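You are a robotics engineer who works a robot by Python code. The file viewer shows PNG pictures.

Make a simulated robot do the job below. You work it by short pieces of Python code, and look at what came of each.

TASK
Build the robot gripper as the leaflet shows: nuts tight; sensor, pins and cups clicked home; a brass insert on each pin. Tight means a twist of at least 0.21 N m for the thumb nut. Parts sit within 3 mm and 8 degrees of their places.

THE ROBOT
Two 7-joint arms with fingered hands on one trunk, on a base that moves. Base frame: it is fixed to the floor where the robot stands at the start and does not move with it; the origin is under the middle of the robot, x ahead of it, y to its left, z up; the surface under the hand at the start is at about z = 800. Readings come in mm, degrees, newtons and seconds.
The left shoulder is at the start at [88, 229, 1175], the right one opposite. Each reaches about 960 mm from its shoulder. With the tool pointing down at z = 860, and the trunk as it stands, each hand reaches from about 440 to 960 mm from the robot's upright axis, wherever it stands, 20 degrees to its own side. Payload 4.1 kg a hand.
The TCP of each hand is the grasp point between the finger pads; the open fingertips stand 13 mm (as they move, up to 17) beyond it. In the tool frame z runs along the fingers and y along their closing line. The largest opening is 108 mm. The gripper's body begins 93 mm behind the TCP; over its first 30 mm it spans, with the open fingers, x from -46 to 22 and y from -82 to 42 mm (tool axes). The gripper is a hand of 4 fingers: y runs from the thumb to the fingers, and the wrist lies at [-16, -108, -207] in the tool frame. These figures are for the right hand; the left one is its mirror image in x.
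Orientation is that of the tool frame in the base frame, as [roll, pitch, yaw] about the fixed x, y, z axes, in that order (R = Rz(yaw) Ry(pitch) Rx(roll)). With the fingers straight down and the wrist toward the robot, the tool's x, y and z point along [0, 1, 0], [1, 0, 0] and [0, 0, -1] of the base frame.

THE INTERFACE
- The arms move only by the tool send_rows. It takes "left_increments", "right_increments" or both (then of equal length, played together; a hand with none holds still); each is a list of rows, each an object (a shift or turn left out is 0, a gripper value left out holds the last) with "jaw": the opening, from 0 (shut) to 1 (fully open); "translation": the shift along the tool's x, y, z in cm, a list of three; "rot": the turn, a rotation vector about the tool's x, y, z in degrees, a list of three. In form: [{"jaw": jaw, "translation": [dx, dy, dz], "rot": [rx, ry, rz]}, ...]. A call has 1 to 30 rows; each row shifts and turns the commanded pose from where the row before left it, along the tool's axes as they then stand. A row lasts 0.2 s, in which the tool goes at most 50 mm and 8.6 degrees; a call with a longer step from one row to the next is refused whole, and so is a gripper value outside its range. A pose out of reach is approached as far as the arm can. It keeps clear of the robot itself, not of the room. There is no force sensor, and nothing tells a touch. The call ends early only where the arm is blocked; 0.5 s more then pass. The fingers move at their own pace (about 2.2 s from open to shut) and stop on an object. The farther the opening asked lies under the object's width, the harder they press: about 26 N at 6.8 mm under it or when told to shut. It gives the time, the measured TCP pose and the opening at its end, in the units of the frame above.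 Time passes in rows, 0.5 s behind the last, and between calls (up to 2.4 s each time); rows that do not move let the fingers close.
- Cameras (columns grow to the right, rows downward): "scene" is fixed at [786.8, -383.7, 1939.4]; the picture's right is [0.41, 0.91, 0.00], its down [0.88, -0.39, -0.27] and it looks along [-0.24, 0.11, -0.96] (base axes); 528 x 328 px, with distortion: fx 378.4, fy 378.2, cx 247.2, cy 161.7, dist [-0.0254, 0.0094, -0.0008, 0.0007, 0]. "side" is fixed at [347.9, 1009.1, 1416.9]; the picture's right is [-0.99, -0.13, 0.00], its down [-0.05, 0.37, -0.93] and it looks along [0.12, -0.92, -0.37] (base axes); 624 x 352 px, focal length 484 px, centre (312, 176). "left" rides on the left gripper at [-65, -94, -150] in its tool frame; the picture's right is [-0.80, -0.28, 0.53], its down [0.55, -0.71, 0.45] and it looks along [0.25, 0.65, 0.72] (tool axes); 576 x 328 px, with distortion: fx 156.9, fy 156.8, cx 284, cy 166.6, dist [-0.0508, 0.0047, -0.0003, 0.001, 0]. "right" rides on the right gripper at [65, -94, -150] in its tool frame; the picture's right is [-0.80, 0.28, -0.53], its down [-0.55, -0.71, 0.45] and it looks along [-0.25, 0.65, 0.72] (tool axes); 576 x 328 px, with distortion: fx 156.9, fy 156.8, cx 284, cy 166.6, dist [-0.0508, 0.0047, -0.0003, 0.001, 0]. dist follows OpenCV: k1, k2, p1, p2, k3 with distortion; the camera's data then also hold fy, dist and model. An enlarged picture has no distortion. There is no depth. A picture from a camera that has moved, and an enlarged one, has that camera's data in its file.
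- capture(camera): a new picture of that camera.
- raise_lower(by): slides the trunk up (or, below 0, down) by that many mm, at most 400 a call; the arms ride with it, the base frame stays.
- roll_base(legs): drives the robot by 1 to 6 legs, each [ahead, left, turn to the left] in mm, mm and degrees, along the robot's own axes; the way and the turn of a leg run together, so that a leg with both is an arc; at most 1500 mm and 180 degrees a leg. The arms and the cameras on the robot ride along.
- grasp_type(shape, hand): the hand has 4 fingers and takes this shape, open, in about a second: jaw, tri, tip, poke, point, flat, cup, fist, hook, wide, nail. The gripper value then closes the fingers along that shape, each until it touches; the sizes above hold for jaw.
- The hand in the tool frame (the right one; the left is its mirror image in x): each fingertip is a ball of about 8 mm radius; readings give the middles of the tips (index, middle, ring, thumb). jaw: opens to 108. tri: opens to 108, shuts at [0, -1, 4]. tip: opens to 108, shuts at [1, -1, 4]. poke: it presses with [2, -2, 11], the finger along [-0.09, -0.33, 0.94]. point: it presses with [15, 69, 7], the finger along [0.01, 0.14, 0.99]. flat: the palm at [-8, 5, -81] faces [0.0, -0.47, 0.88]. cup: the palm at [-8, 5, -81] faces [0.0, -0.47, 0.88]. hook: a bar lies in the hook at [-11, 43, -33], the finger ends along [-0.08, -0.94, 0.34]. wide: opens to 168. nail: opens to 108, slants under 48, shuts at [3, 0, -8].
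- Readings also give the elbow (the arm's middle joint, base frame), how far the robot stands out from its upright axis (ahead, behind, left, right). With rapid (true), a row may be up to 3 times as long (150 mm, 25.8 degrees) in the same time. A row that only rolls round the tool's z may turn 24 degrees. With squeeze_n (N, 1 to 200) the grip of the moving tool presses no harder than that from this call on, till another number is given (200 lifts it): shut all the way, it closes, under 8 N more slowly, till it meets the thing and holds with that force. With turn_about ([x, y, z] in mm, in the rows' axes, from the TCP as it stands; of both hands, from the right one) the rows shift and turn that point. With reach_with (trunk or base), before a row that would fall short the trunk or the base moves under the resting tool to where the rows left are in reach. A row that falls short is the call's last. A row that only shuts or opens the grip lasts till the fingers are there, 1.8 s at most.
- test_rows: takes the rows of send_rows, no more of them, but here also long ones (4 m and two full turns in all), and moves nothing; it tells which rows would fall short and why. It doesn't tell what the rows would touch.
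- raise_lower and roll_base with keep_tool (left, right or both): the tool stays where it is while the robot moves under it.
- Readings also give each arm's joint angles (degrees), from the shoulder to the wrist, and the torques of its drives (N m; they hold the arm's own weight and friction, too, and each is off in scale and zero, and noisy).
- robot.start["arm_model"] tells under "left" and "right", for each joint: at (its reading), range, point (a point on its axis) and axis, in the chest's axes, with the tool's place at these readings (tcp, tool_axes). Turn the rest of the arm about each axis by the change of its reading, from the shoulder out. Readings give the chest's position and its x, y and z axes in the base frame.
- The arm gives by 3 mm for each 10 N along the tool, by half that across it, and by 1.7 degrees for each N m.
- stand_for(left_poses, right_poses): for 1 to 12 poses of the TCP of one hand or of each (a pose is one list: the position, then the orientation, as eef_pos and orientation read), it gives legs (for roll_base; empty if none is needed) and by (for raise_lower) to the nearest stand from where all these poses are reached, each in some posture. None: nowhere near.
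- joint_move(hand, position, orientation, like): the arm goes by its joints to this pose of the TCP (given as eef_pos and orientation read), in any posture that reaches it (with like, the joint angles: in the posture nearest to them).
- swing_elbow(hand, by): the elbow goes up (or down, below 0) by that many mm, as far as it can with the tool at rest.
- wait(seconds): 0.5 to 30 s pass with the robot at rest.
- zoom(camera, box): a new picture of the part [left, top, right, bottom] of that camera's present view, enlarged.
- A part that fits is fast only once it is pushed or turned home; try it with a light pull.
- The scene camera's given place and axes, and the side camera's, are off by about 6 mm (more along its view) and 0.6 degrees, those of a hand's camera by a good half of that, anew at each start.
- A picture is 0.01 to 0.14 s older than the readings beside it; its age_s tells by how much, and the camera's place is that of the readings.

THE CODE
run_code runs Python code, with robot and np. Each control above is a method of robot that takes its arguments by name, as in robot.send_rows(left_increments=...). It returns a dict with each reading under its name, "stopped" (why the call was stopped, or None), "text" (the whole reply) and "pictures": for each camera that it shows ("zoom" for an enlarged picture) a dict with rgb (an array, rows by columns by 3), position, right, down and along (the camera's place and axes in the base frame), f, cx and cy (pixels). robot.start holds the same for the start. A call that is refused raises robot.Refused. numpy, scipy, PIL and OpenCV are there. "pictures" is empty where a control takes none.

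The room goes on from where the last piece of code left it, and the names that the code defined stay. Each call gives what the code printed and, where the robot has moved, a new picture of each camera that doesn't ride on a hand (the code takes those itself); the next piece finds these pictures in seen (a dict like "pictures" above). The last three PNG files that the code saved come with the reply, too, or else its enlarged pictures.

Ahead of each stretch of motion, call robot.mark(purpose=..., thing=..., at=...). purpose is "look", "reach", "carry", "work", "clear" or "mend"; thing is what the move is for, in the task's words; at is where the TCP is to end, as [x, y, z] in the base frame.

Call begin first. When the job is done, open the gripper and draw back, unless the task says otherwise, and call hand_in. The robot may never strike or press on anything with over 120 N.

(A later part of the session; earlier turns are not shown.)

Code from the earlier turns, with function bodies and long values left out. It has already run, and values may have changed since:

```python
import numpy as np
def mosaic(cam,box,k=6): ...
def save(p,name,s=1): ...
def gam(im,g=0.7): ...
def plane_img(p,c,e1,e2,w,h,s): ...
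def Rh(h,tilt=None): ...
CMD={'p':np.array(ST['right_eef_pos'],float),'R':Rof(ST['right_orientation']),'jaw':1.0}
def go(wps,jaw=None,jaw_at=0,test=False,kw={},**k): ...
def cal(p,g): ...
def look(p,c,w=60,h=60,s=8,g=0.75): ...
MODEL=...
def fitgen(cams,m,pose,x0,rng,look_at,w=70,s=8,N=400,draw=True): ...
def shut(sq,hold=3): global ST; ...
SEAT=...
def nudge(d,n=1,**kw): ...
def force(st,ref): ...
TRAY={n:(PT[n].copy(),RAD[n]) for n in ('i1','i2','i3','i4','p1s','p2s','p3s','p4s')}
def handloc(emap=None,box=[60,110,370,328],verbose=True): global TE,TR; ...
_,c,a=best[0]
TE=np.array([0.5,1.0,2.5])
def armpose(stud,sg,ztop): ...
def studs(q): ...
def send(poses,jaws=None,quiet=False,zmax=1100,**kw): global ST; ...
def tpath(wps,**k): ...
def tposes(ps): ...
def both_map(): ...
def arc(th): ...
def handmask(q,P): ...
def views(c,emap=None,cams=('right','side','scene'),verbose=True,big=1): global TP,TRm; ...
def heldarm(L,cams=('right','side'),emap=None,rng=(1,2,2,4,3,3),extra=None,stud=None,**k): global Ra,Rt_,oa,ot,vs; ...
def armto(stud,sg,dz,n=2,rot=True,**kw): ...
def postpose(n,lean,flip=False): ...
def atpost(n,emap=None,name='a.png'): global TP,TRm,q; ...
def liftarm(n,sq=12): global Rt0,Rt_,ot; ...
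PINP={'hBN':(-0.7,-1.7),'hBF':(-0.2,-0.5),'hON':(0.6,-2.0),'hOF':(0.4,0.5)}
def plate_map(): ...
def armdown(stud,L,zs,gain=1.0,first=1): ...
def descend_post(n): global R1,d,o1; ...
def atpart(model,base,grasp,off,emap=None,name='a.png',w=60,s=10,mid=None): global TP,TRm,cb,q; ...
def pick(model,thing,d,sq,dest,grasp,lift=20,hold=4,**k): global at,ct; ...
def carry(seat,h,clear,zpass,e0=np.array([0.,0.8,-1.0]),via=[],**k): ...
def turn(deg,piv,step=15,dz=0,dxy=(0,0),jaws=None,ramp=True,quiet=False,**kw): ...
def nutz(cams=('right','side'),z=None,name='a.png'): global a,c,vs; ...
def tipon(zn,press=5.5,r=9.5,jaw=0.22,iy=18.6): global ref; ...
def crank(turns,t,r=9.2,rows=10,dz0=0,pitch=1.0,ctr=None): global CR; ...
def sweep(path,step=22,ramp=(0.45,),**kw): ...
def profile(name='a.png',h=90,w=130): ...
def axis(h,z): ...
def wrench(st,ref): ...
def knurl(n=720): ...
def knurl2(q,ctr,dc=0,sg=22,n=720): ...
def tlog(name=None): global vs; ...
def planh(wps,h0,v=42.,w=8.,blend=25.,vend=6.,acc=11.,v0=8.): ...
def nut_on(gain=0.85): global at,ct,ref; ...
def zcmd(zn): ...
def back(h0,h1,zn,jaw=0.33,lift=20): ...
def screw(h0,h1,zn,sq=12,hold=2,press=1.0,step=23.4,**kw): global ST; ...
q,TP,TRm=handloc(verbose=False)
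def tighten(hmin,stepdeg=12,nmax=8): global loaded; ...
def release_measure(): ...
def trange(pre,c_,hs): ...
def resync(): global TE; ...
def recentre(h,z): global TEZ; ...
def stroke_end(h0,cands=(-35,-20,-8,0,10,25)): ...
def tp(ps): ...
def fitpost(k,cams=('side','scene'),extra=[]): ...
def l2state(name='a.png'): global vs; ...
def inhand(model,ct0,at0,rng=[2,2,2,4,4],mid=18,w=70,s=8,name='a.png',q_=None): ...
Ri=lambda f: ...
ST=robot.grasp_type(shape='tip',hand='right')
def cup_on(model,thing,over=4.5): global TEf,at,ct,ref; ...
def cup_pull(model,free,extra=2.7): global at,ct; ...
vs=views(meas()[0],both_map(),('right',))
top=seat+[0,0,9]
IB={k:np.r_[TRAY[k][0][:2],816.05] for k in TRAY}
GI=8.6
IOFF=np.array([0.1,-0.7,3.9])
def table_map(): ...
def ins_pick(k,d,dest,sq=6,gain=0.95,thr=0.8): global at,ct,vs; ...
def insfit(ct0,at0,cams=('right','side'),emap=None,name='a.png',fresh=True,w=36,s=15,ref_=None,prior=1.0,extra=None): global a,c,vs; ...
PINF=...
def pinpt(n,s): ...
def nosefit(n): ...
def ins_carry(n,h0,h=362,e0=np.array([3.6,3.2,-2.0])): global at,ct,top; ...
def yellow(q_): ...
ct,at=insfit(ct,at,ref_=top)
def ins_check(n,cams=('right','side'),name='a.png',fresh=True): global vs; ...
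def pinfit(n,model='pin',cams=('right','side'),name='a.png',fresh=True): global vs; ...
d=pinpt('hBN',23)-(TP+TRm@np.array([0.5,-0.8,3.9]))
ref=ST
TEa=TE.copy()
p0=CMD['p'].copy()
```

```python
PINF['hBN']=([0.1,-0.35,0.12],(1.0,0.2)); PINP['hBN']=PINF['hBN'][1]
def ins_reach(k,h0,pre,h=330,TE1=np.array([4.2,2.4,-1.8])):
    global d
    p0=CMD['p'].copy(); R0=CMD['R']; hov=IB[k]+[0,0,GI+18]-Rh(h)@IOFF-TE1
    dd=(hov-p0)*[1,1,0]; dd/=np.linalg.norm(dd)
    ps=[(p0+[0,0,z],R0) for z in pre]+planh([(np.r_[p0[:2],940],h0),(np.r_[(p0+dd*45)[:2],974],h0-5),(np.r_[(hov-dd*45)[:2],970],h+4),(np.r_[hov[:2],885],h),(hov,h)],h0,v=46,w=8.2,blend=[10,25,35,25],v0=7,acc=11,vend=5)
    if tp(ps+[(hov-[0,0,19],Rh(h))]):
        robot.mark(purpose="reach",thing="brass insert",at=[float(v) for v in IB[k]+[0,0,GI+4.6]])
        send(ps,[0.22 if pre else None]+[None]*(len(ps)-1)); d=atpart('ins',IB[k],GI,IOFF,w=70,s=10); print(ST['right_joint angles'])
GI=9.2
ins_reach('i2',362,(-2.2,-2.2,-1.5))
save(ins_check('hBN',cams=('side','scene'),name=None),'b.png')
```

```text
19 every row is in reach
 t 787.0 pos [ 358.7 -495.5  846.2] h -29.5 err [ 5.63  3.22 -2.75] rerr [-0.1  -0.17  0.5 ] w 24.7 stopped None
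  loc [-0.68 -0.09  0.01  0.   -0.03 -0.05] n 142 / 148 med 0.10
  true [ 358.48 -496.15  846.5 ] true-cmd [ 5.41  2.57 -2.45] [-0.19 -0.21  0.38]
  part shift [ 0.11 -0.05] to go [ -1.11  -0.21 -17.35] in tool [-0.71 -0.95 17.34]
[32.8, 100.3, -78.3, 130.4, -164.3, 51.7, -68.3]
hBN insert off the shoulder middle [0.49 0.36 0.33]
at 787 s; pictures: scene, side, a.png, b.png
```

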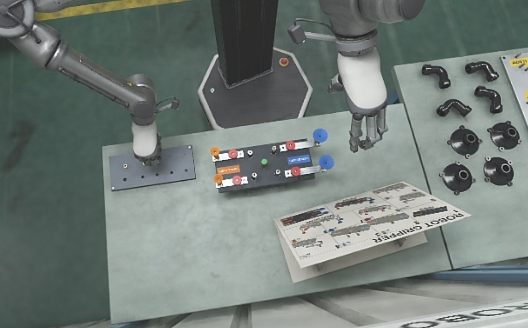

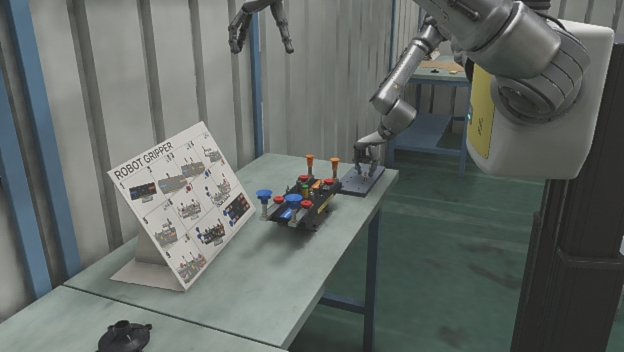

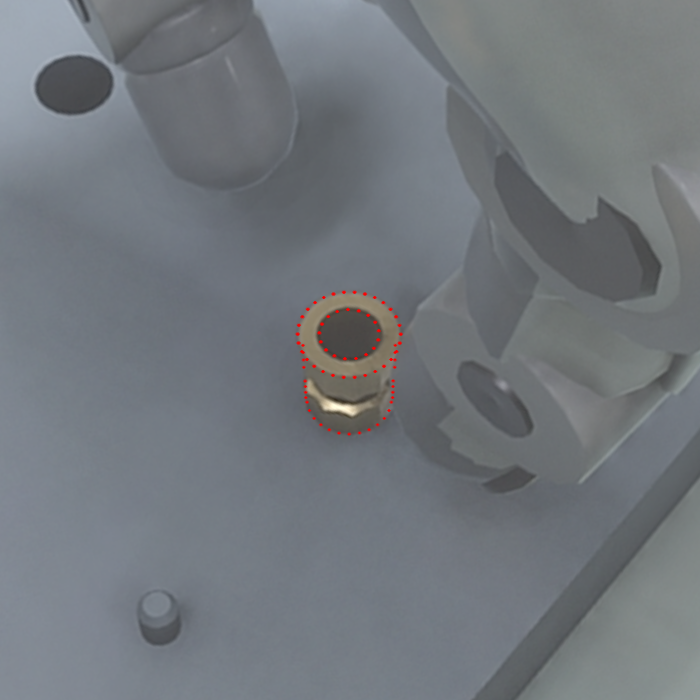

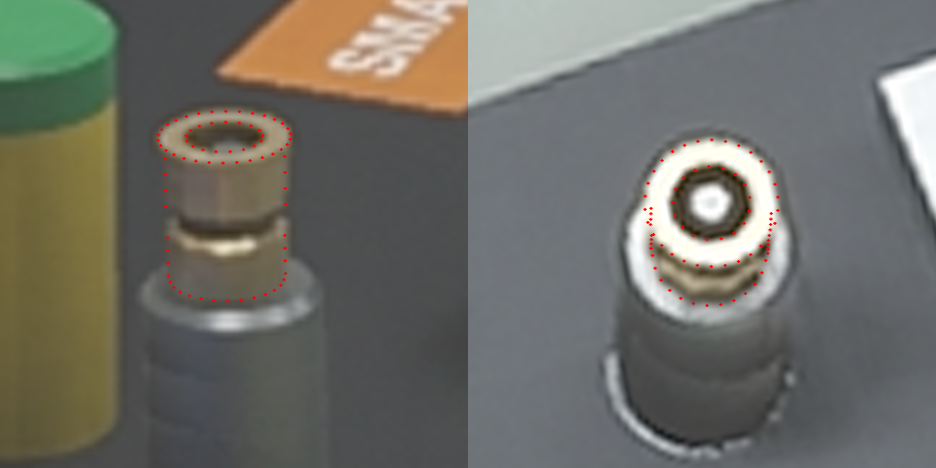

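```python
def ins_down(k):
    global d
    p0=CMD['p'].copy()
    go([(p0+[d[0],d[1],-6],None),(p0+d+[0,0,-0.2],None)],v=7,v0=4,acc=3,vend=2.5,blend=4)
    d=atpart('ins',IB[k],GI,IOFF,w=70,s=10,name='b.png'); print(TE)
def ins_pick(k,d,dest,sq=6,gain=0.9,thr=0.8):
    global ct,at,vs
    assert np.linalg.norm(d)<3
    dd=np.r_[d[:2]*gain,min(0,d[2])] if np.linalg.norm(d[:2])>thr or d[2]<-1 else np.zeros(3)
    if dd.any(): nudge(dd,quiet=True)
    shut(sq,3); TRAY.pop(k)
    robot.mark(purpose="carry",thing="brass insert",at=[float(v) for v in dest])
    send([(CMD['p']+[0,0,z],CMD['R']) for z in (3,9,17,25)],quiet=True); print(ST['right_fingertips'],ST['right_width'])
    ct,at=insfit(np.array([0.5,-0.9,13.9]),np.array([0,0.01,-1.]),emap=both_map())
ins_down('i2'); ins_pick('i2',d,SEAT['hBF']+[0,0,44])
```

```text
t 788.3 pos [ 356.2 -495.1  829.9] h -29.5 err [ 4.24  3.83 -1.5 ] rerr [-0.19 -0.12  0.5 ] w 24.8 stopped None
  loc [-0.31  0.66  0.1   0.03 -0.06  0.03] n 117 / 124 med 0.10
  true [ 357.39 -495.84  829.82] true-cmd [ 5.43  3.08 -1.58] [-0.21 -0.2   0.39]
  part shift [ 0.   -0.04] to go [-0.13 -0.49 -0.67] in tool [-0.49  0.13  0.67]
[ 5.43  3.08 -1.58]
shut t 789.8 pos [ 356.  -495.1  830. ] h -29.5 err [ 4.04  3.83 -1.4 ] rerr [-0.24 -0.21  0.5 ] w 6.0 stopped None
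  tips [[1.4, 9.9, 5.3], [-9.1, -4.4, -54.8], [-27.2, -7.6, -62.9], [1.6, -10.9, 3.5]]
[[2.0, 10.0, 4.0], [-8.8, -3.2, -63.0], [-28.1, -4.5, -69.5], [1.6, -10.9, 3.5]] 6.4
  loc [-0.2   0.16  1.12  0.01  0.03 -0.02] n 110 / 115 med 0.08
  true [ 356.7  -495.77  854.18] true-cmd [ 4.74  3.16 -2.22] [-0.21 -0.2   0.45]
  in tool [-1.3   0.39 15.57] [ 0.03 -0.06 -1.  ] tilt [-2.45  3.25]
at 791 s; pictures: scene, side, b.png, a.png
```

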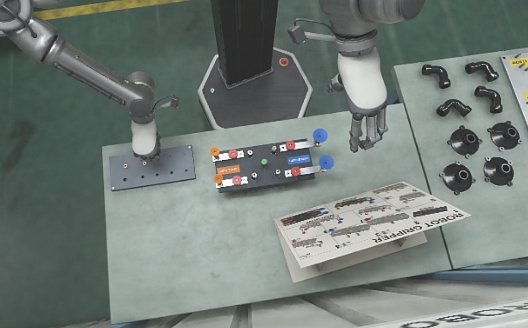

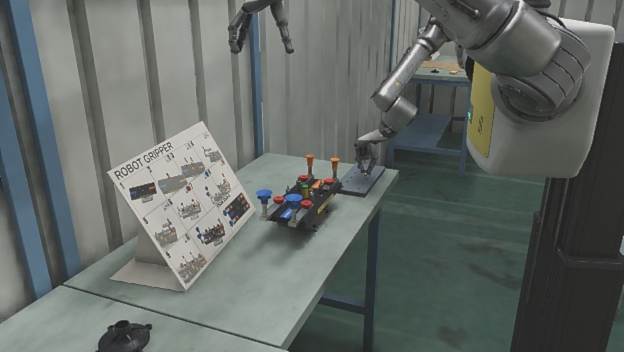

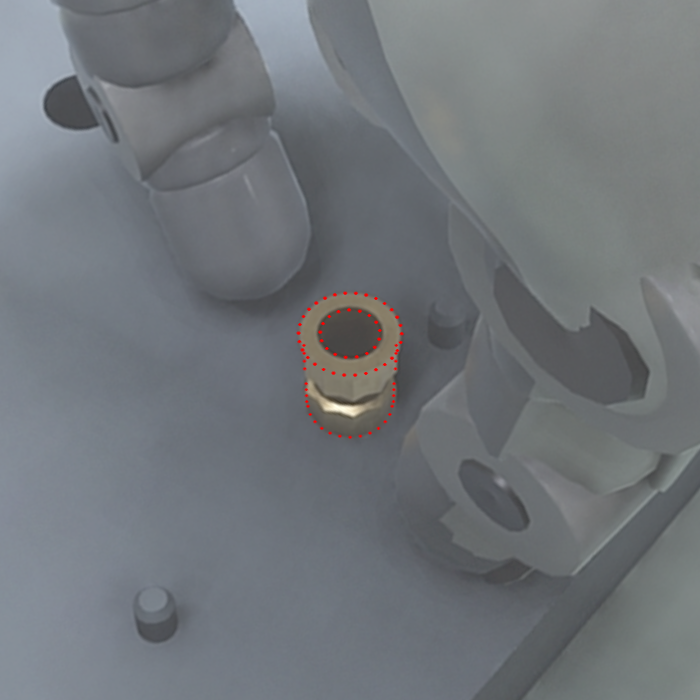

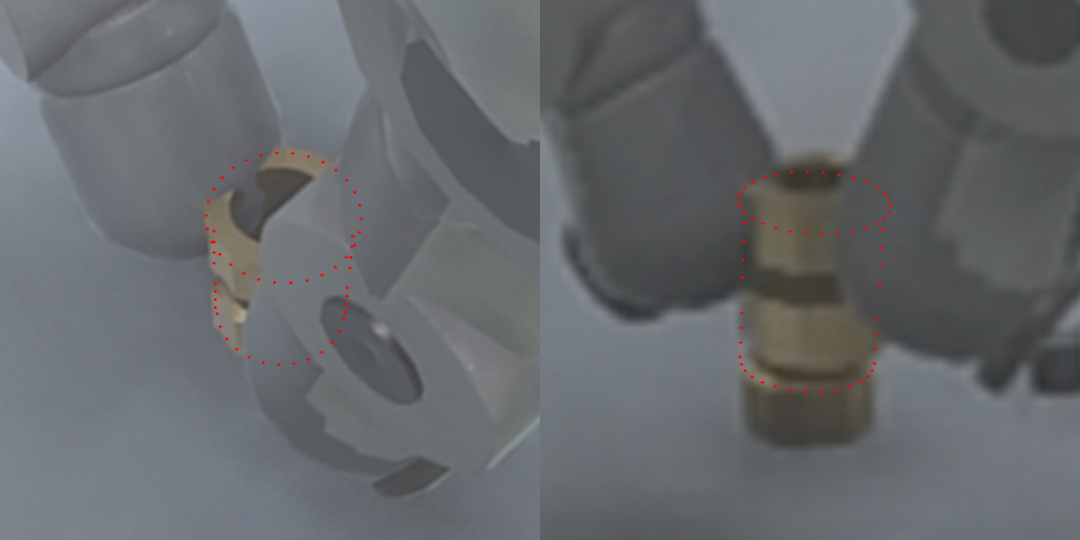

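```python
ct=np.array([-0.5,-0.5,13.6]); at=np.array([-0.04,0,-1.]); at/=np.linalg.norm(at); IOFF=np.array([0.8,-0.7,3.9])
PINF['hBF']=([0.08,0.1,0.25],(1.15,-2.3))
ins_carry('hBF',330)
```

```text
17 every row is in reach
 t 794.7 pos [ 563.2 -191.1  930.9] h 2.4 err [ 3.63  5.63 -2.86] rerr [ 0.02 -0.5   0.4 ] w 6.4 stopped None
[[1.9, 8.1, 4.4], [-8.8, -3.2, -63.0], [-26.7, -5.3, -70.4], [1.6, -10.9, 3.5]] [50.2, 60.1, -55.4, 118.3, -139.5, 74.6, -113.8]
  loc [-1.38 -0.18 -1.45 -0.02  0.02  0.09] n 718 / 926 med 0.51
  true [ 562.55 -192.33  931.54] true-cmd [ 2.98  4.4  -2.22] [-0.02 -0.38  0.48]
  in tool [-0.4  -0.75 13.48] [-0.    0.01 -1.  ] tilt [ 0.48 -0.16] ('off', array([-0.78,  1.27,  5.9 ]))
  nose shift [-0.03 -0.03]
  off [-0.75  1.31  5.9 ] [ 2.98  4.4  -2.22]
at 795 s; pictures: scene, side, a.png, b.png
```

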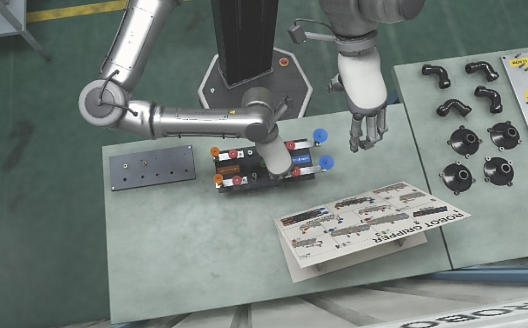

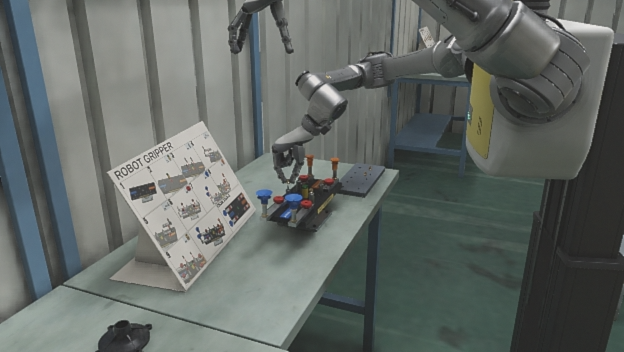

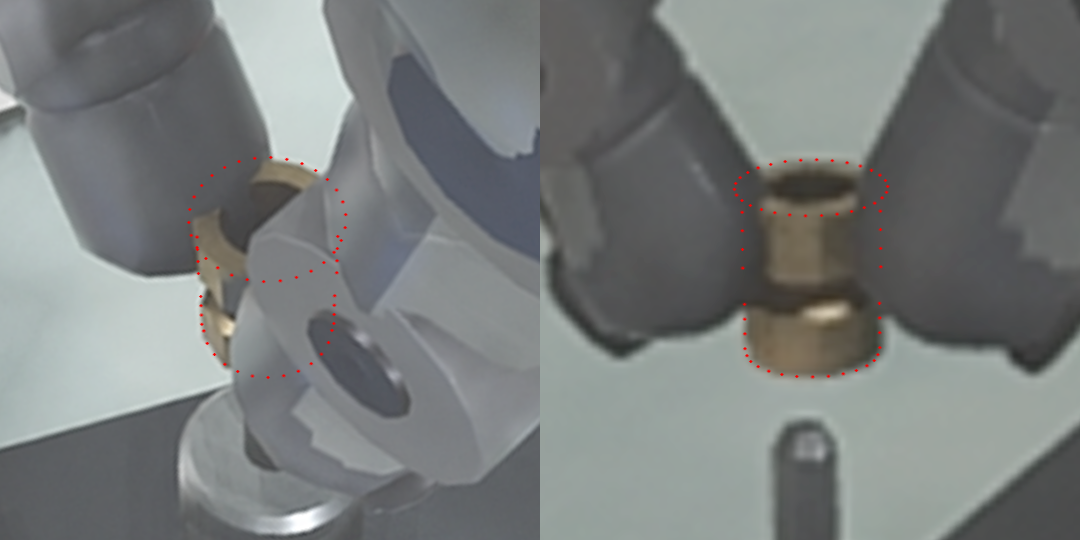

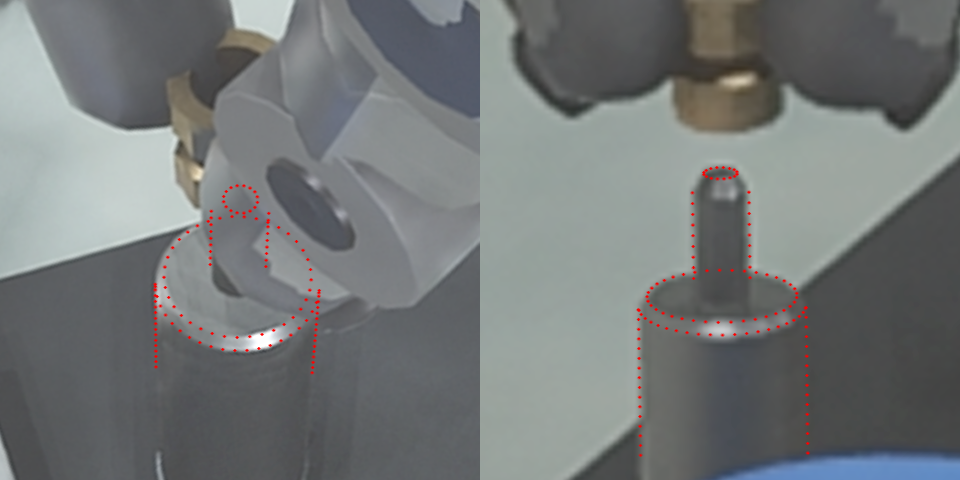

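```python
def ins_half(n,e,gain=0.9):
    global ref,ct,at
    ref=ST; robot.mark(purpose="carry",thing="brass insert",at=[float(v) for v in pinpt(n,31)+[0,0,14]])
    p0=CMD['p']-np.r_[e[:2]*gain,0]; g=e[2]
    send([(p0-[0,0,z],CMD['R']) for z in (g*0.25,g*0.6,g,g+2.5,g+5)],quiet=True)
    ct,at=insfit(ct,at,ref_=pinpt(n,37)); print(force(ST,ref),TE,ST['right_fingertips'])
def ins_seat(n,e):
    p0=CMD['p']-np.r_[e[:2]*0.3,0]; dz=e[2]-0.2
    send([(p0-[0,0,dz*f],CMD['R']) for f in (.35,.7,1,1,1,1)],[None,None,None,0.22,None,None],quiet=True)
    ins_check(n); print(TE,TP)
ins_half('hBF',c-top)
```

```text
loc [-0.16 -0.62 -0.94 -0.03  0.04 -0.01] n 708 / 922 med 0.53
  true [ 563.11 -194.52  921.87] true-cmd [ 2.86  3.39 -1.  ] [ 0.01 -0.48  0.44]
  in tool [ 0.49 -1.01 13.4 ] [-0.07  0.04 -1.  ] tilt [ 2.16 -4.13] ('off', array([-0.4 , -0.22,  1.19]))
[-0.1   0.44  0.16] [ 2.86  3.39 -1.  ] [[1.9, 8.1, 4.4], [-8.8, -3.2, -63.0], [-26.7, -5.3, -70.4], [1.6, -10.9, 3.5]]
at 796 s; pictures: scene, side, a.png
```

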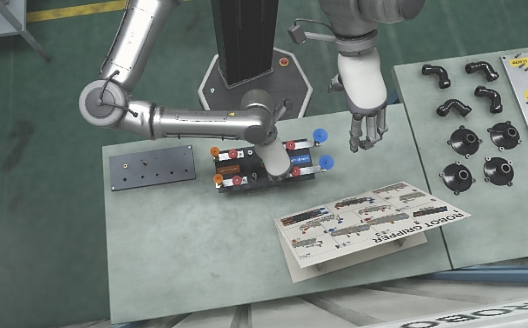

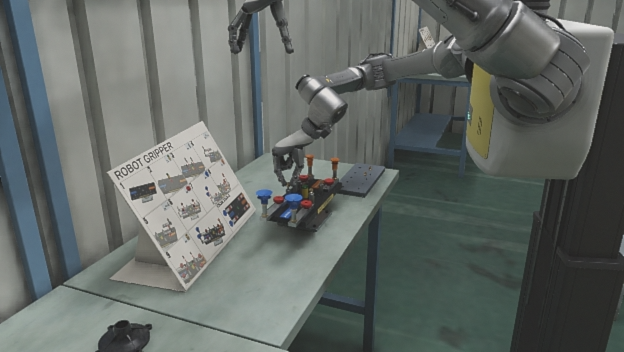

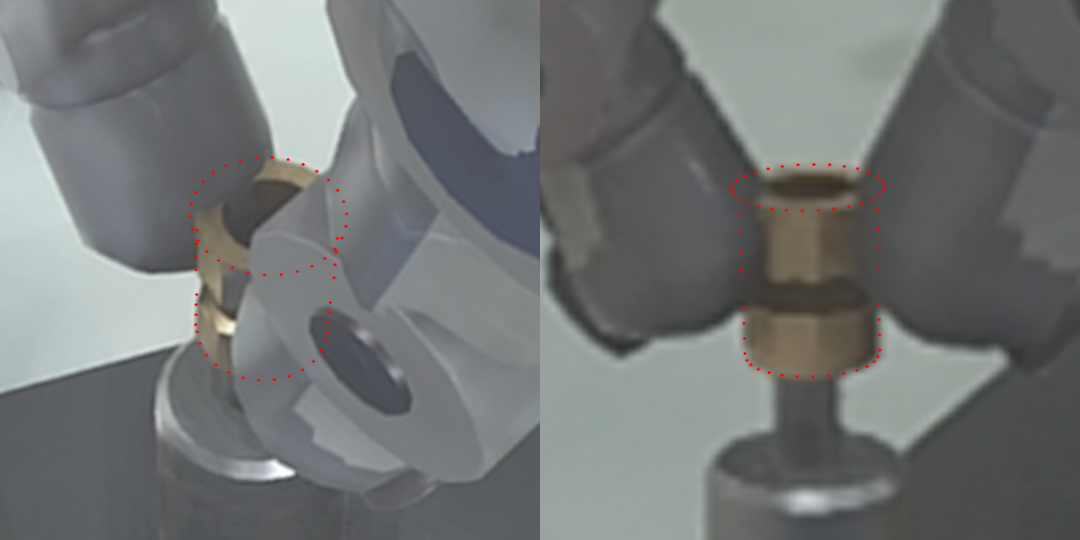

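```python
e=c+a*9-pinpt('hBF',40); e[2]=(c-pinpt('hBF',31))[2]; e[:2]=(c+a*9-pinpt('hBF',40))[:2]*2; print(e)
ins_seat('hBF',e)
```

```text
[-0.24 -1.5   7.19]
hBF insert off the shoulder middle [-0.32 -0.49  0.02]
[ 2.72  3.38 -1.33] [ 563.05 -194.08  914.54]
at 799 s; pictures: scene, side, a.png
```

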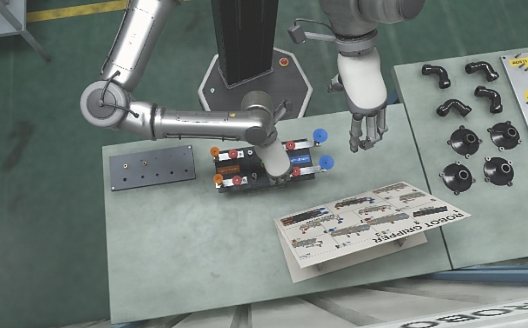

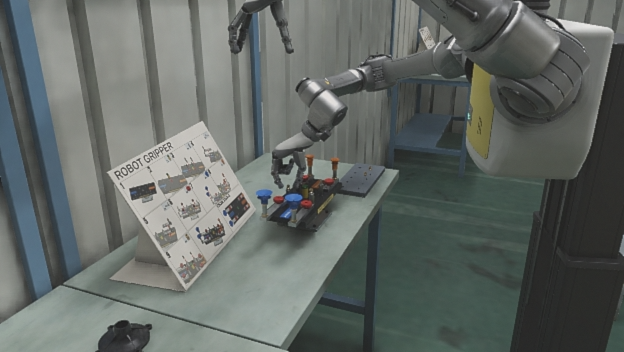

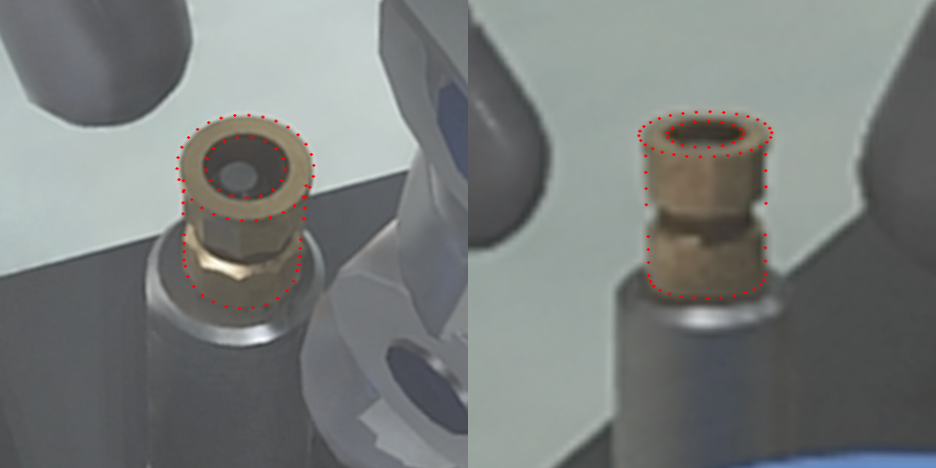

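```python
ins_reach('i3',362,(),TE1=np.array([5.0,2.7,-2.0]))
```

```text
17 every row is in reach
 t 802.5 pos [ 356.4 -544.5  847.8] h -29.8 err [ 4.52  3.21 -1.35] rerr [0.05 0.09 0.2 ] w 24.2 stopped None
  loc [ 0.31  0.93 -0.57  0.03 -0.12  0.01] n 153 / 160 med 0.11
  true [ 356.67 -544.84  848.74] true-cmd [ 4.79  2.87 -0.41] [-0.03  0.21  0.05]
  part shift [-0.01 -0.08] to go [  0.21  -0.25 -19.59] in tool [-0.06  0.37 19.59]
[15.2, 103.8, -61.1, 123.8, -161.2, 41.8, -72.7]
at 802 s; pictures: scene, side, a.png
```

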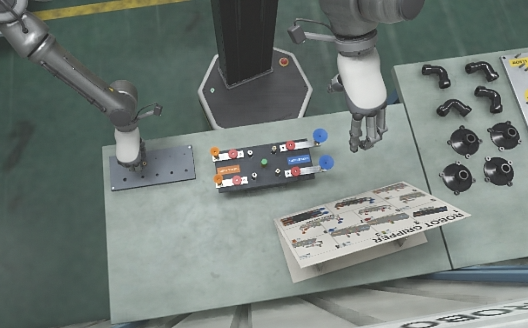

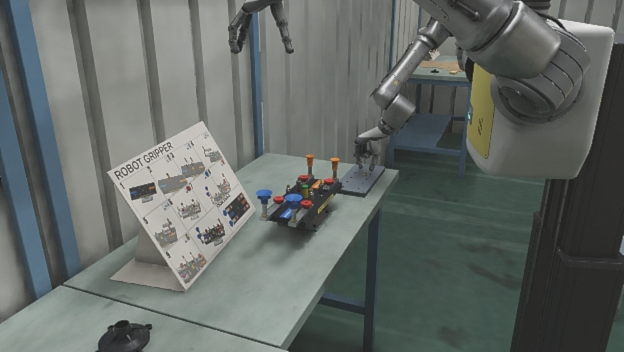

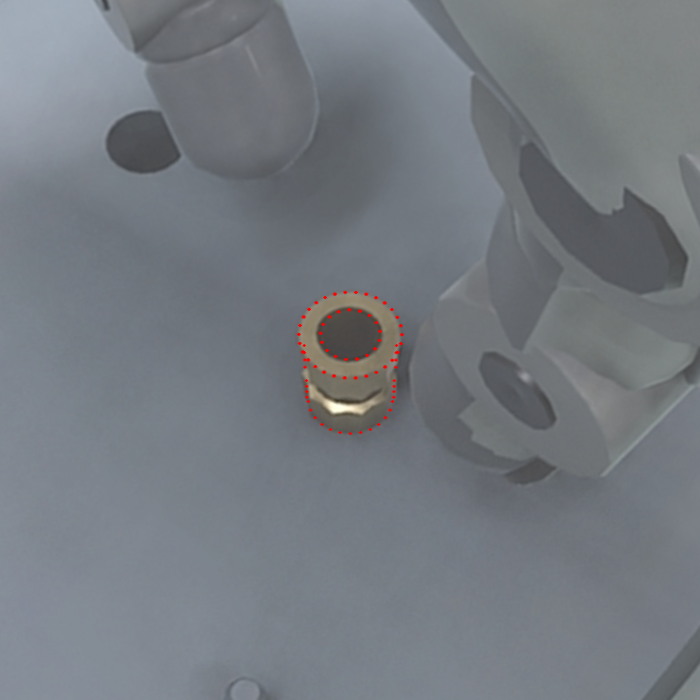

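```python
d=d+[0,0,0.8]
ins_down('i3'); ins_pick('i3',d,SEAT['hOF']+[0,0,44])
```

```text
t 803.4 pos [ 357.6 -544.6  829.6] h -29.8 err [ 5.51  3.36 -0.56] rerr [0.05 0.09 0.2 ] w 24.5 stopped None
  loc [-1.09  0.13  0.12  0.03  0.03 -0.03] n 138 / 149 med 0.15
  true [ 357.62 -545.23  830.04] true-cmd [ 5.53  2.73 -0.12] [0.03 0.1  0.11]
  part shift [ 0.01 -0.06] to go [-0.73  0.16 -0.89] in tool [-0.22 -0.71  0.89]
[ 5.53  2.73 -0.12]
shut t 804.7 pos [ 357.3 -544.6  828.7] h -29.9 err [ 5.21  3.36 -1.46] rerr [ 0.04 -0.14  0.1 ] w 5.9 stopped None
  tips [[1.3, 10.0, 4.3], [-8.7, -3.8, -50.3], [-27.2, -8.0, -60.2], [-0.4, -12.0, 3.5]]
[[2.0, 4.0, 5.3], [-9.0, -4.2, -53.8], [-27.4, -7.0, -61.7], [1.1, -7.3, 2.6]] 0.0
  loc [ 0.14  0.23  0.87  0.04 -0.03  0.08] n 128 / 128 med 0.08
  true [ 356.68 -545.34  852.72] true-cmd [ 4.59  2.62 -2.44] [-0.11  0.02  0.11]
  in tool [ 0.5 -0.9 13.9] [-0.    0.01 -1.  ] tilt [ 0.51 -0.18]
at 806 s; pictures: scene, side, b.png, a.png
```

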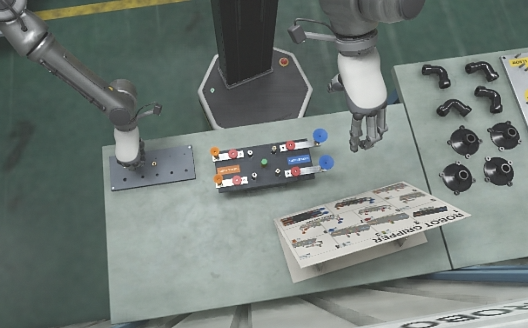

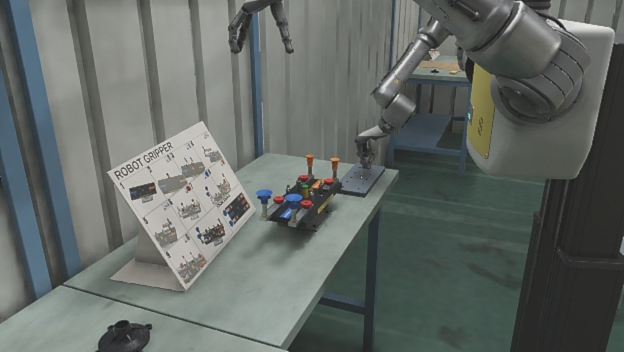

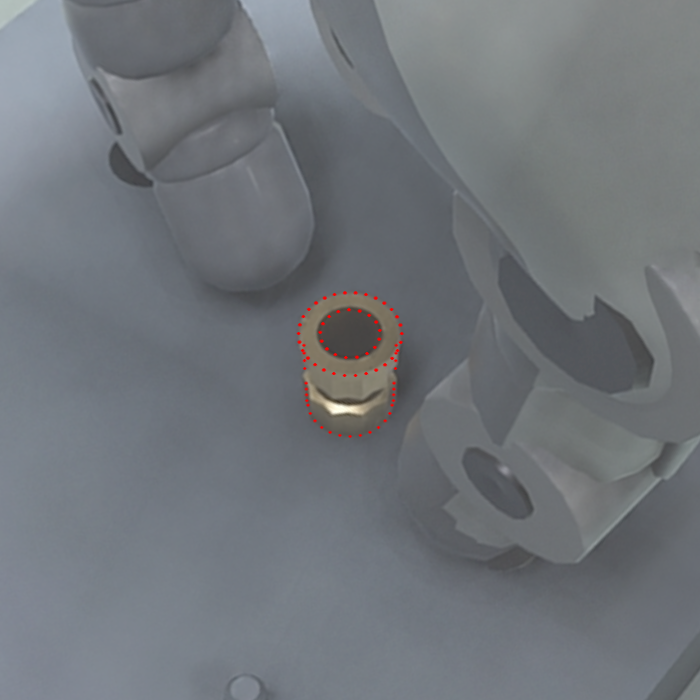

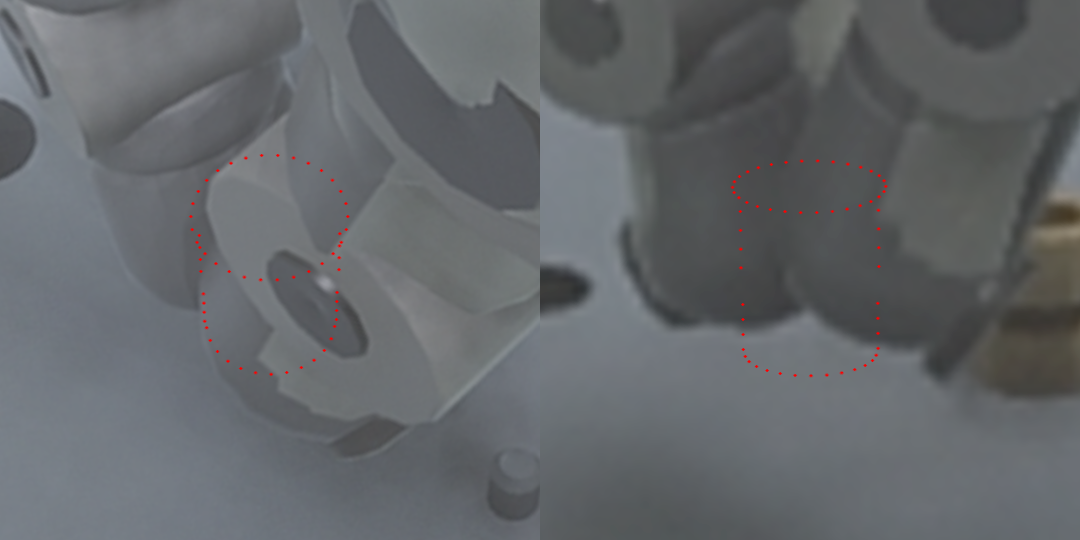

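```python
sc=cal(mosaic('scene',[105,135,205,200]),'scene')
im=plane_img(sc,np.array([365,-520,820.]),[0,-1,0],[-1,0,0],200,110,5); save(im,'b.png')
q,TP,TRm=handloc(both_map(),box=[60,110,370,328])
sd=cal(mosaic('side',[335,155,390,200]),'side')
save(np.hstack([look(q,[365,-515,820],110,110,5)['rgb'],look(sd,[365,-515,820],110,110,5)['rgb']]),'a.png')
```

```text
loc [ 0.14  0.23  0.88  0.04 -0.02  0.08] n 128 / 128 med 0.08
  true [ 356.68 -545.34  852.72] true-cmd [ 4.59  2.62 -2.44] [-0.11  0.02  0.11]
at 806 s; pictures: b.png, a.png
```

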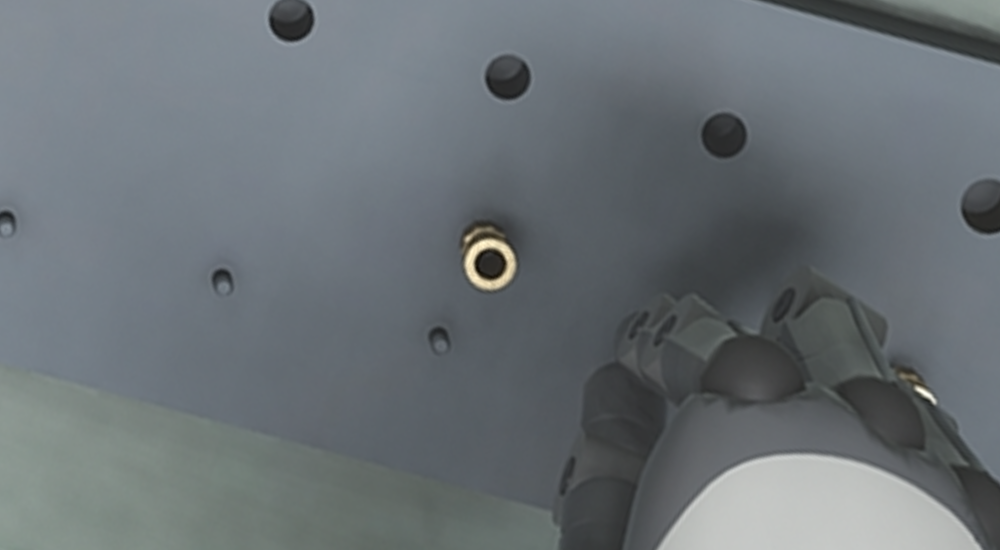

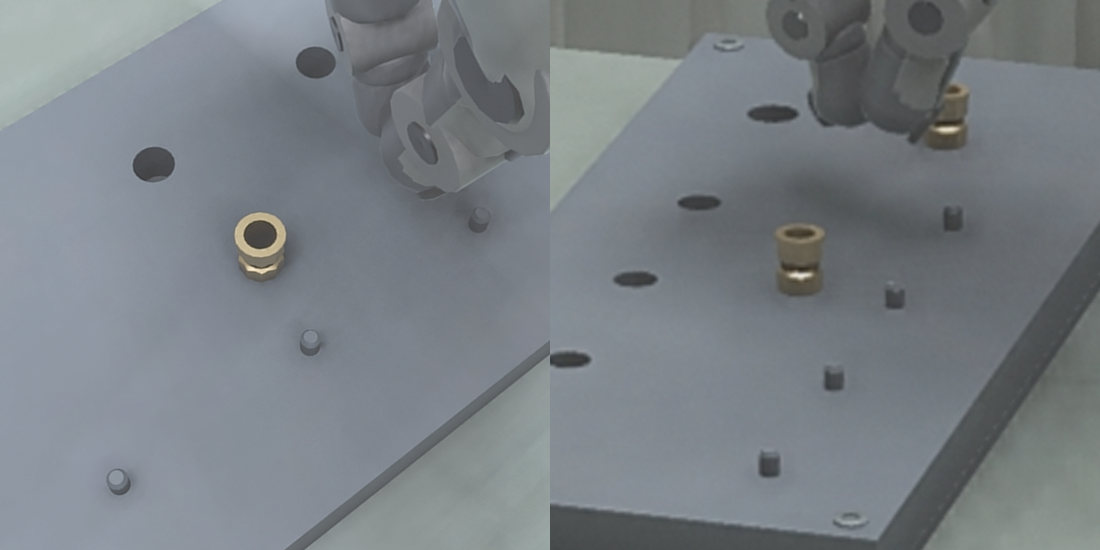

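```python
x,cb_,_,qs=fitgen([q,sc,sd],MODEL['ins'],lambda x:(np.array([369+x[0],-517.5+x[1],816.05]),np.array([0,0,1.])),[0,0],[3,3],[369,-517.5,822],w=30,s=12,N=200); print(cb_)
save(np.hstack([q_['rgb'] for q_ in qs]),'b.png')
IB['i3']=cb_; TRAY['i3']=(cb_+[0,0,11.85],5.1); dp=np.array([351.3,-507.9])-cb_[:2]; print(np.linalg.norm(dp),np.degrees(np.arctan2(dp[1],dp[0])))
IOFF=np.array([0.3,-0.7,3.9]); h=375; k='i3'
hov=IB[k]+[0,0,GI+18]-Rh(h)@IOFF-TE
ps=planh([(hov+[0,0,4],h),(hov,h)],330,v=30,w=8.2,blend=[3],v0=12,acc=10,vend=6)
if tp(ps+[(hov-[0,0,19],Rh(h))]):
    robot.mark(purpose="mend",thing="brass insert",at=[float(v) for v in IB[k]+[0,0,GI+4]])
    send(ps,[0.22]+[None]*(len(ps)-1)); d=atpart('ins',IB[k],GI,IOFF,w=70,s=10); print(ST['right_joint angles'],ST['right_fingertips'])
```

```text
[ 370.16 -517.13  816.05]
20.991537719755925 153.92782514365277
9 every row is in reach
 t 808.2 pos [ 372.1 -516.7  847.6] h 15.2 err [ 5.78  3.15 -1.99] rerr [-0.1  -0.03  0.2 ] w 23.7 stopped None
  loc [-0.68  0.3  -0.78 -0.2  -0.17  0.04] n 187 / 193 med 0.14
  true [ 372.39 -517.5   848.35] true-cmd [ 6.07  2.35 -1.24] [-0.11 -0.28  0.38]
  part shift [0.02 0.02] to go [ -1.48   0.3  -19.2 ] in tool [ 0.74 -1.43 19.19]
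[43.1, 104.8, -93.2, 111.0, -143.8, 0.9, -127.3] [[-0.1, 19.1, 4.2], [-8.3, -4.9, -51.1], [-27.6, -7.0, -60.0], [-1.0, -19.0, 2.6]]
at 808 s; pictures: scene, side, b.png, a.png
```

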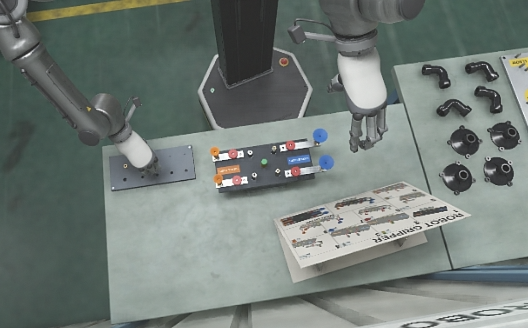

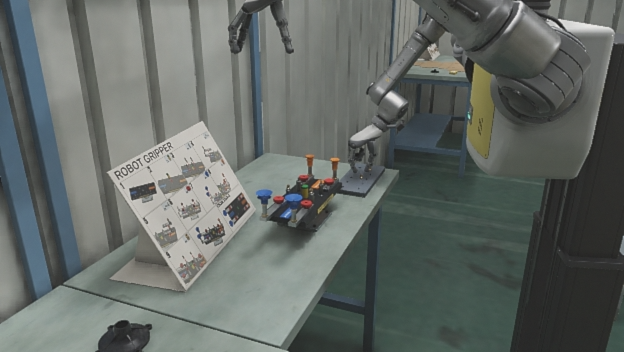

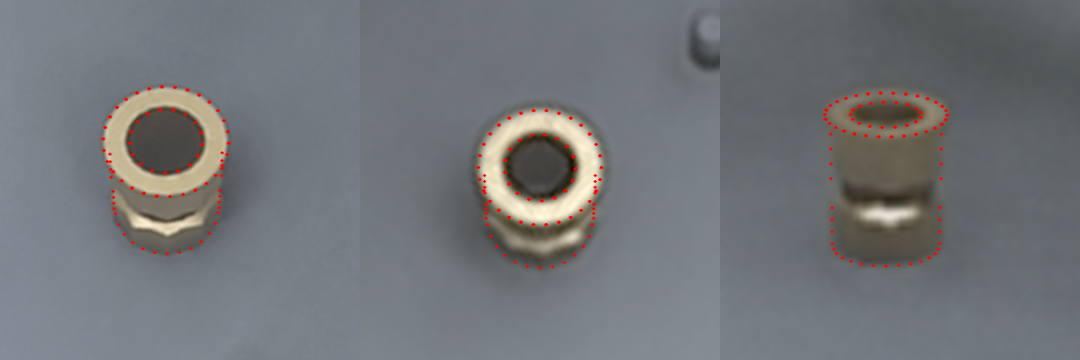

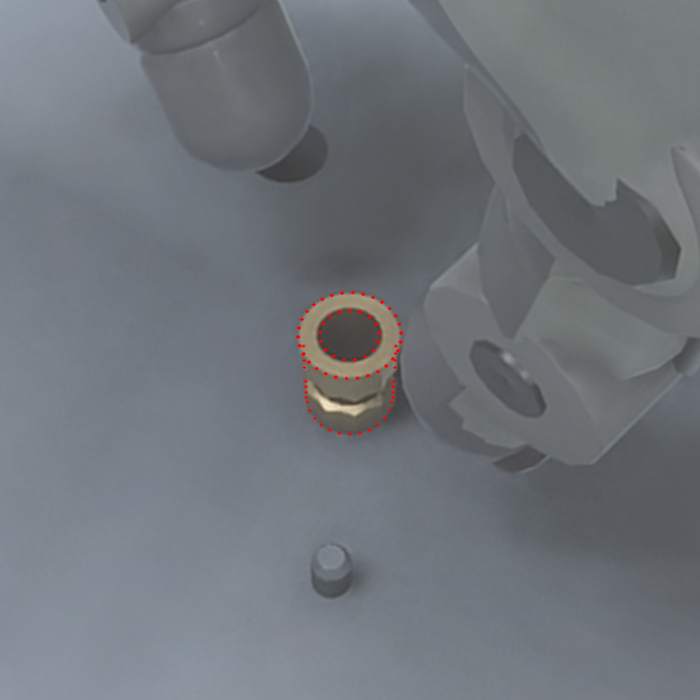

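```python
IOFF=np.array([-0.1,-0.7,3.9]); d=cb+[0,0,GI]-(TP+TRm@IOFF)
ins_down('i3'); print('insert in tool',TRm.T@(cb-TP))
```

```text
t 809.5 pos [ 370.6 -516.6  829.7] h 15.2 err [ 5.87  2.57 -0.49] rerr [ 0.  -0.   0.2] w 24.0 stopped None
  loc [-1.53  0.33  0.27 -0.04 -0.07 -0.1 ] n 175 / 183 med 0.11
  true [ 370.61 -516.52  829.42] true-cmd [ 5.87  2.65 -0.77] [ 0.02 -0.1   0.19]
  part shift [-0.04  0.01] to go [ 0.16 -0.32 -0.27] in tool [-0.35  0.07  0.27]
[ 5.87  2.65 -0.77]
insert in tool [-0.45 -0.65 13.37]
at 810 s; pictures: scene, side, b.png
```

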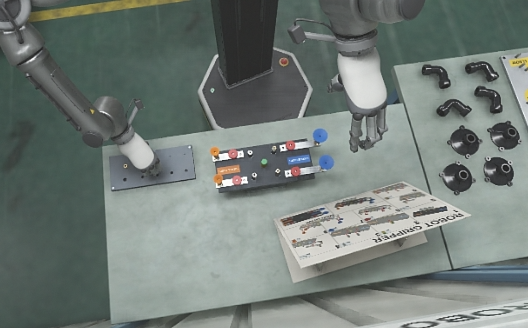

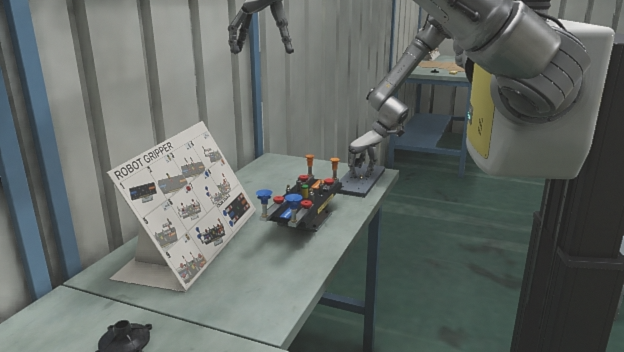

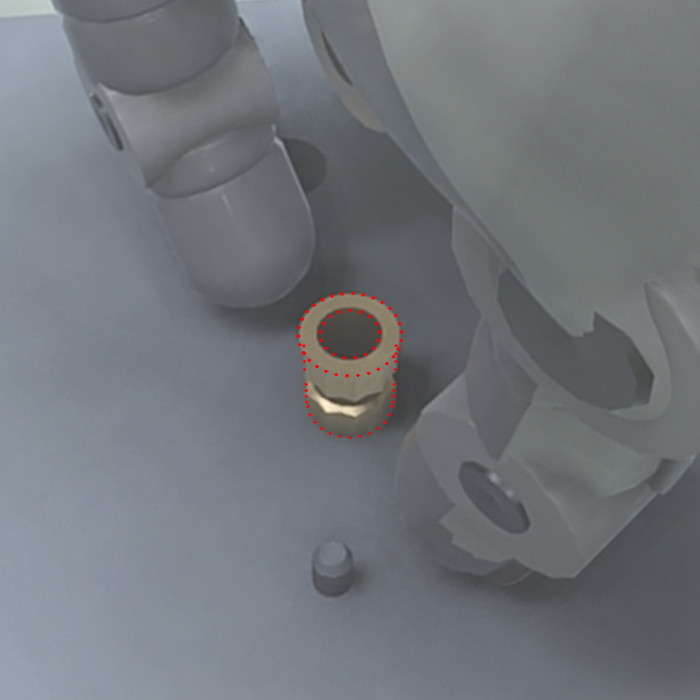

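```python
shut(5,6); TRAY.pop('i3')
ct,at=insfit(np.array([0.,-0.8,13.5]),np.array([0,0.0,-1.]),emap=both_map())
```

```text
shut t 811.4 pos [ 370.3 -516.4  828.4] h 15.2 err [ 5.57  2.77 -1.79] rerr [ 0.12 -0.07  0.2 ] w 4.9 stopped None
  tips [[1.3, 9.8, 4.4], [-9.0, -3.8, -58.2], [-27.2, -7.7, -65.9], [1.3, -11.4, 2.4]]
  loc [-1.8   0.36  0.36 -0.09 -0.14 -0.09] n 132 / 142 med 0.10
  true [ 371.35 -516.16  829.79] true-cmd [ 6.62  3.01 -0.41] [ 0.05 -0.27  0.2 ]
  in tool [-1.18 -1.27 13.27] [ 0.01  0.01 -1.  ] tilt [0.15 0.85]
at 811 s; pictures: scene, side, a.png
```

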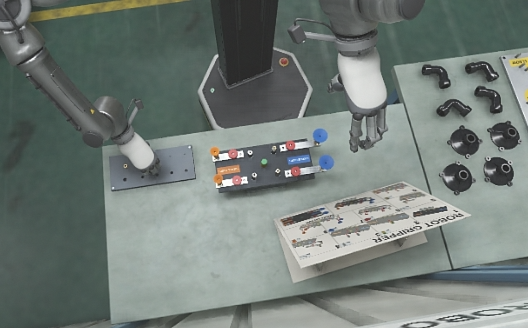

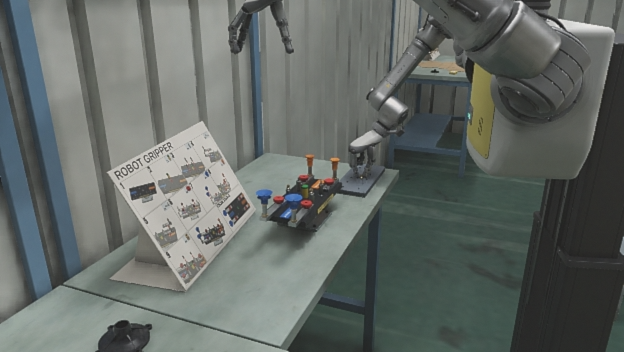

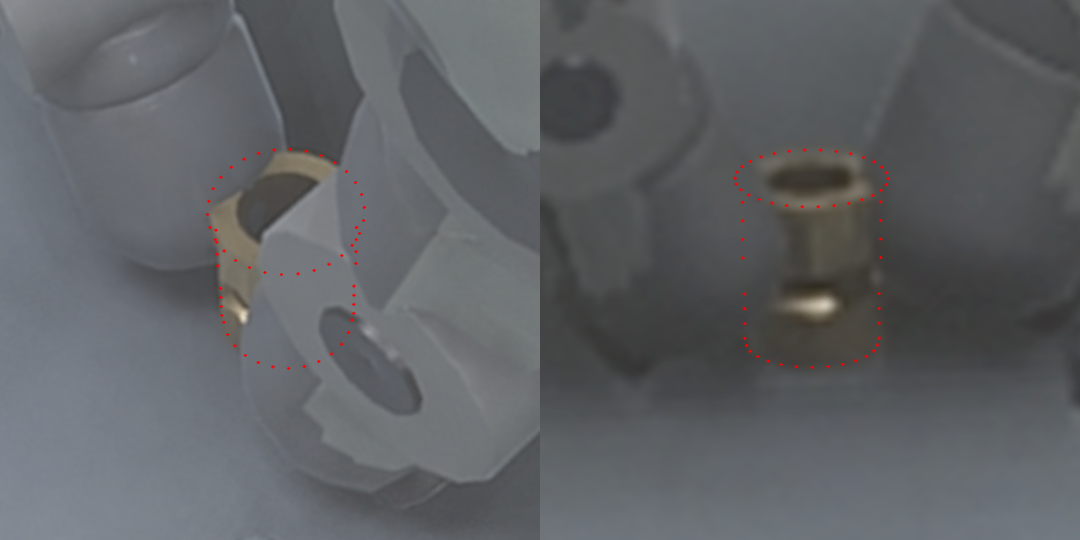

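```python
robot.mark(purpose="carry",thing="brass insert",at=[float(v) for v in SEAT['hOF']+[0,0,44]])
send([(CMD['p']+[0,0,z],CMD['R']) for z in (2.5,7,13,19)],quiet=True); print(ST['right_fingertips'],ST['right_width'])
ct,at=insfit(ct,at,emap=both_map())
```

```text
[[2.1, 1.9, 4.1], [-9.7, -3.9, -53.6], [-27.3, -7.9, -61.4], [1.2, -8.4, 1.6]] 0.1
  loc [-1.98  0.04  0.55 -0.12 -0.11 -0.01] n 137 / 148 med 0.12
  true [ 369.5  -516.28  847.61] true-cmd [ 4.76  2.89 -1.58] [ 0.04 -0.05  0.19]
  in tool [-0.57 -0.09 14.02] [-0.04  0.01 -1.  ] tilt [ 0.83 -2.07]
at 820 s; pictures: scene, side, a.png
```

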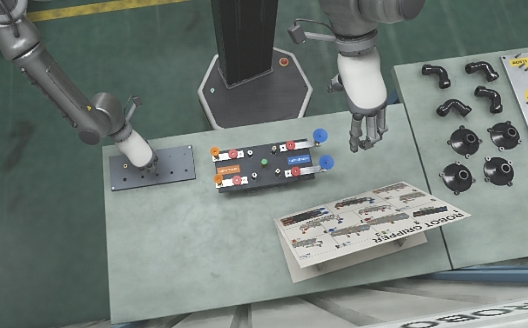

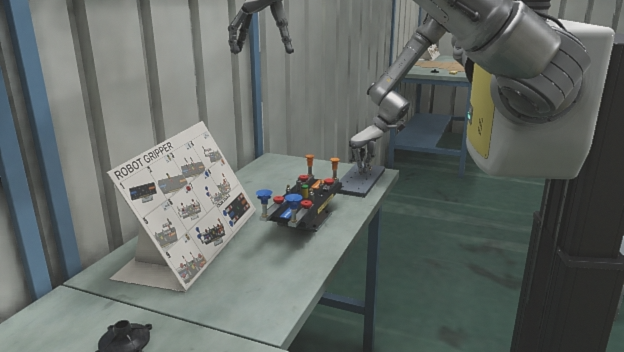

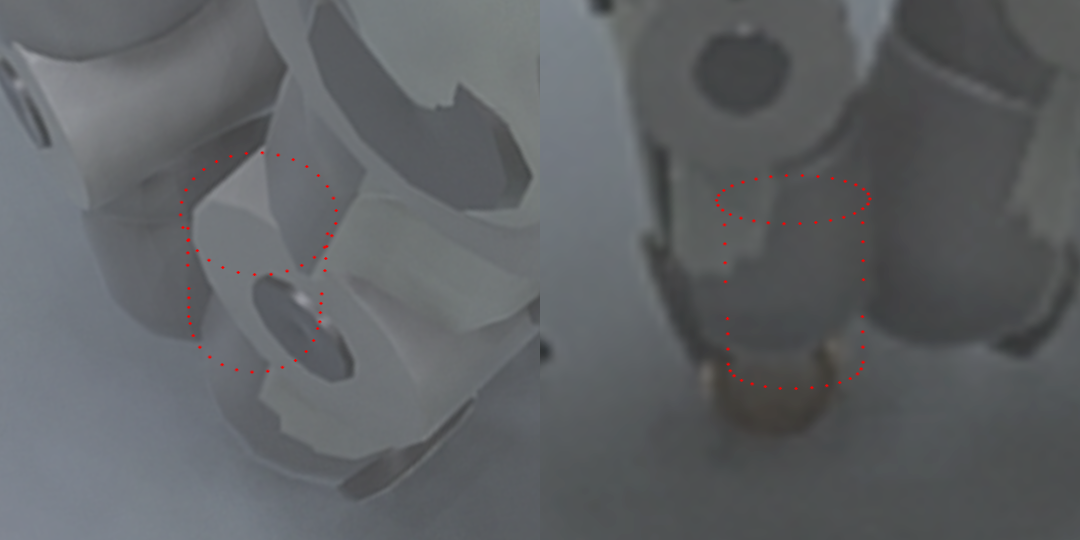

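```python
sc=cal(mosaic('scene',[105,135,205,200]),'scene')
im=plane_img(sc,np.array([365,-540,820.]),[0,-1,0],[-1,0,0],200,110,5); save(im,'b.png')
q,TP,TRm=handloc(both_map(),box=[60,110,400,328])
sd=cal(mosaic('side',[335,155,390,200]),'side')
save(np.hstack([gam(look(q,[372,-545,820],110,110,5)['rgb'],.7),gam(look(sd,[372,-545,820],110,110,5)['rgb'],.7)]),'a.png')
print(ST['t'])
```

```text
loc [-2.15 -0.21  0.58  0.   -0.11  0.02] n 136 / 150 med 0.12
  true [ 369.56 -516.15  847.63] true-cmd [ 4.83  3.02 -1.56] [-0.04  0.02  0.15]
813.5
at 829 s; pictures: b.png, a.png
```

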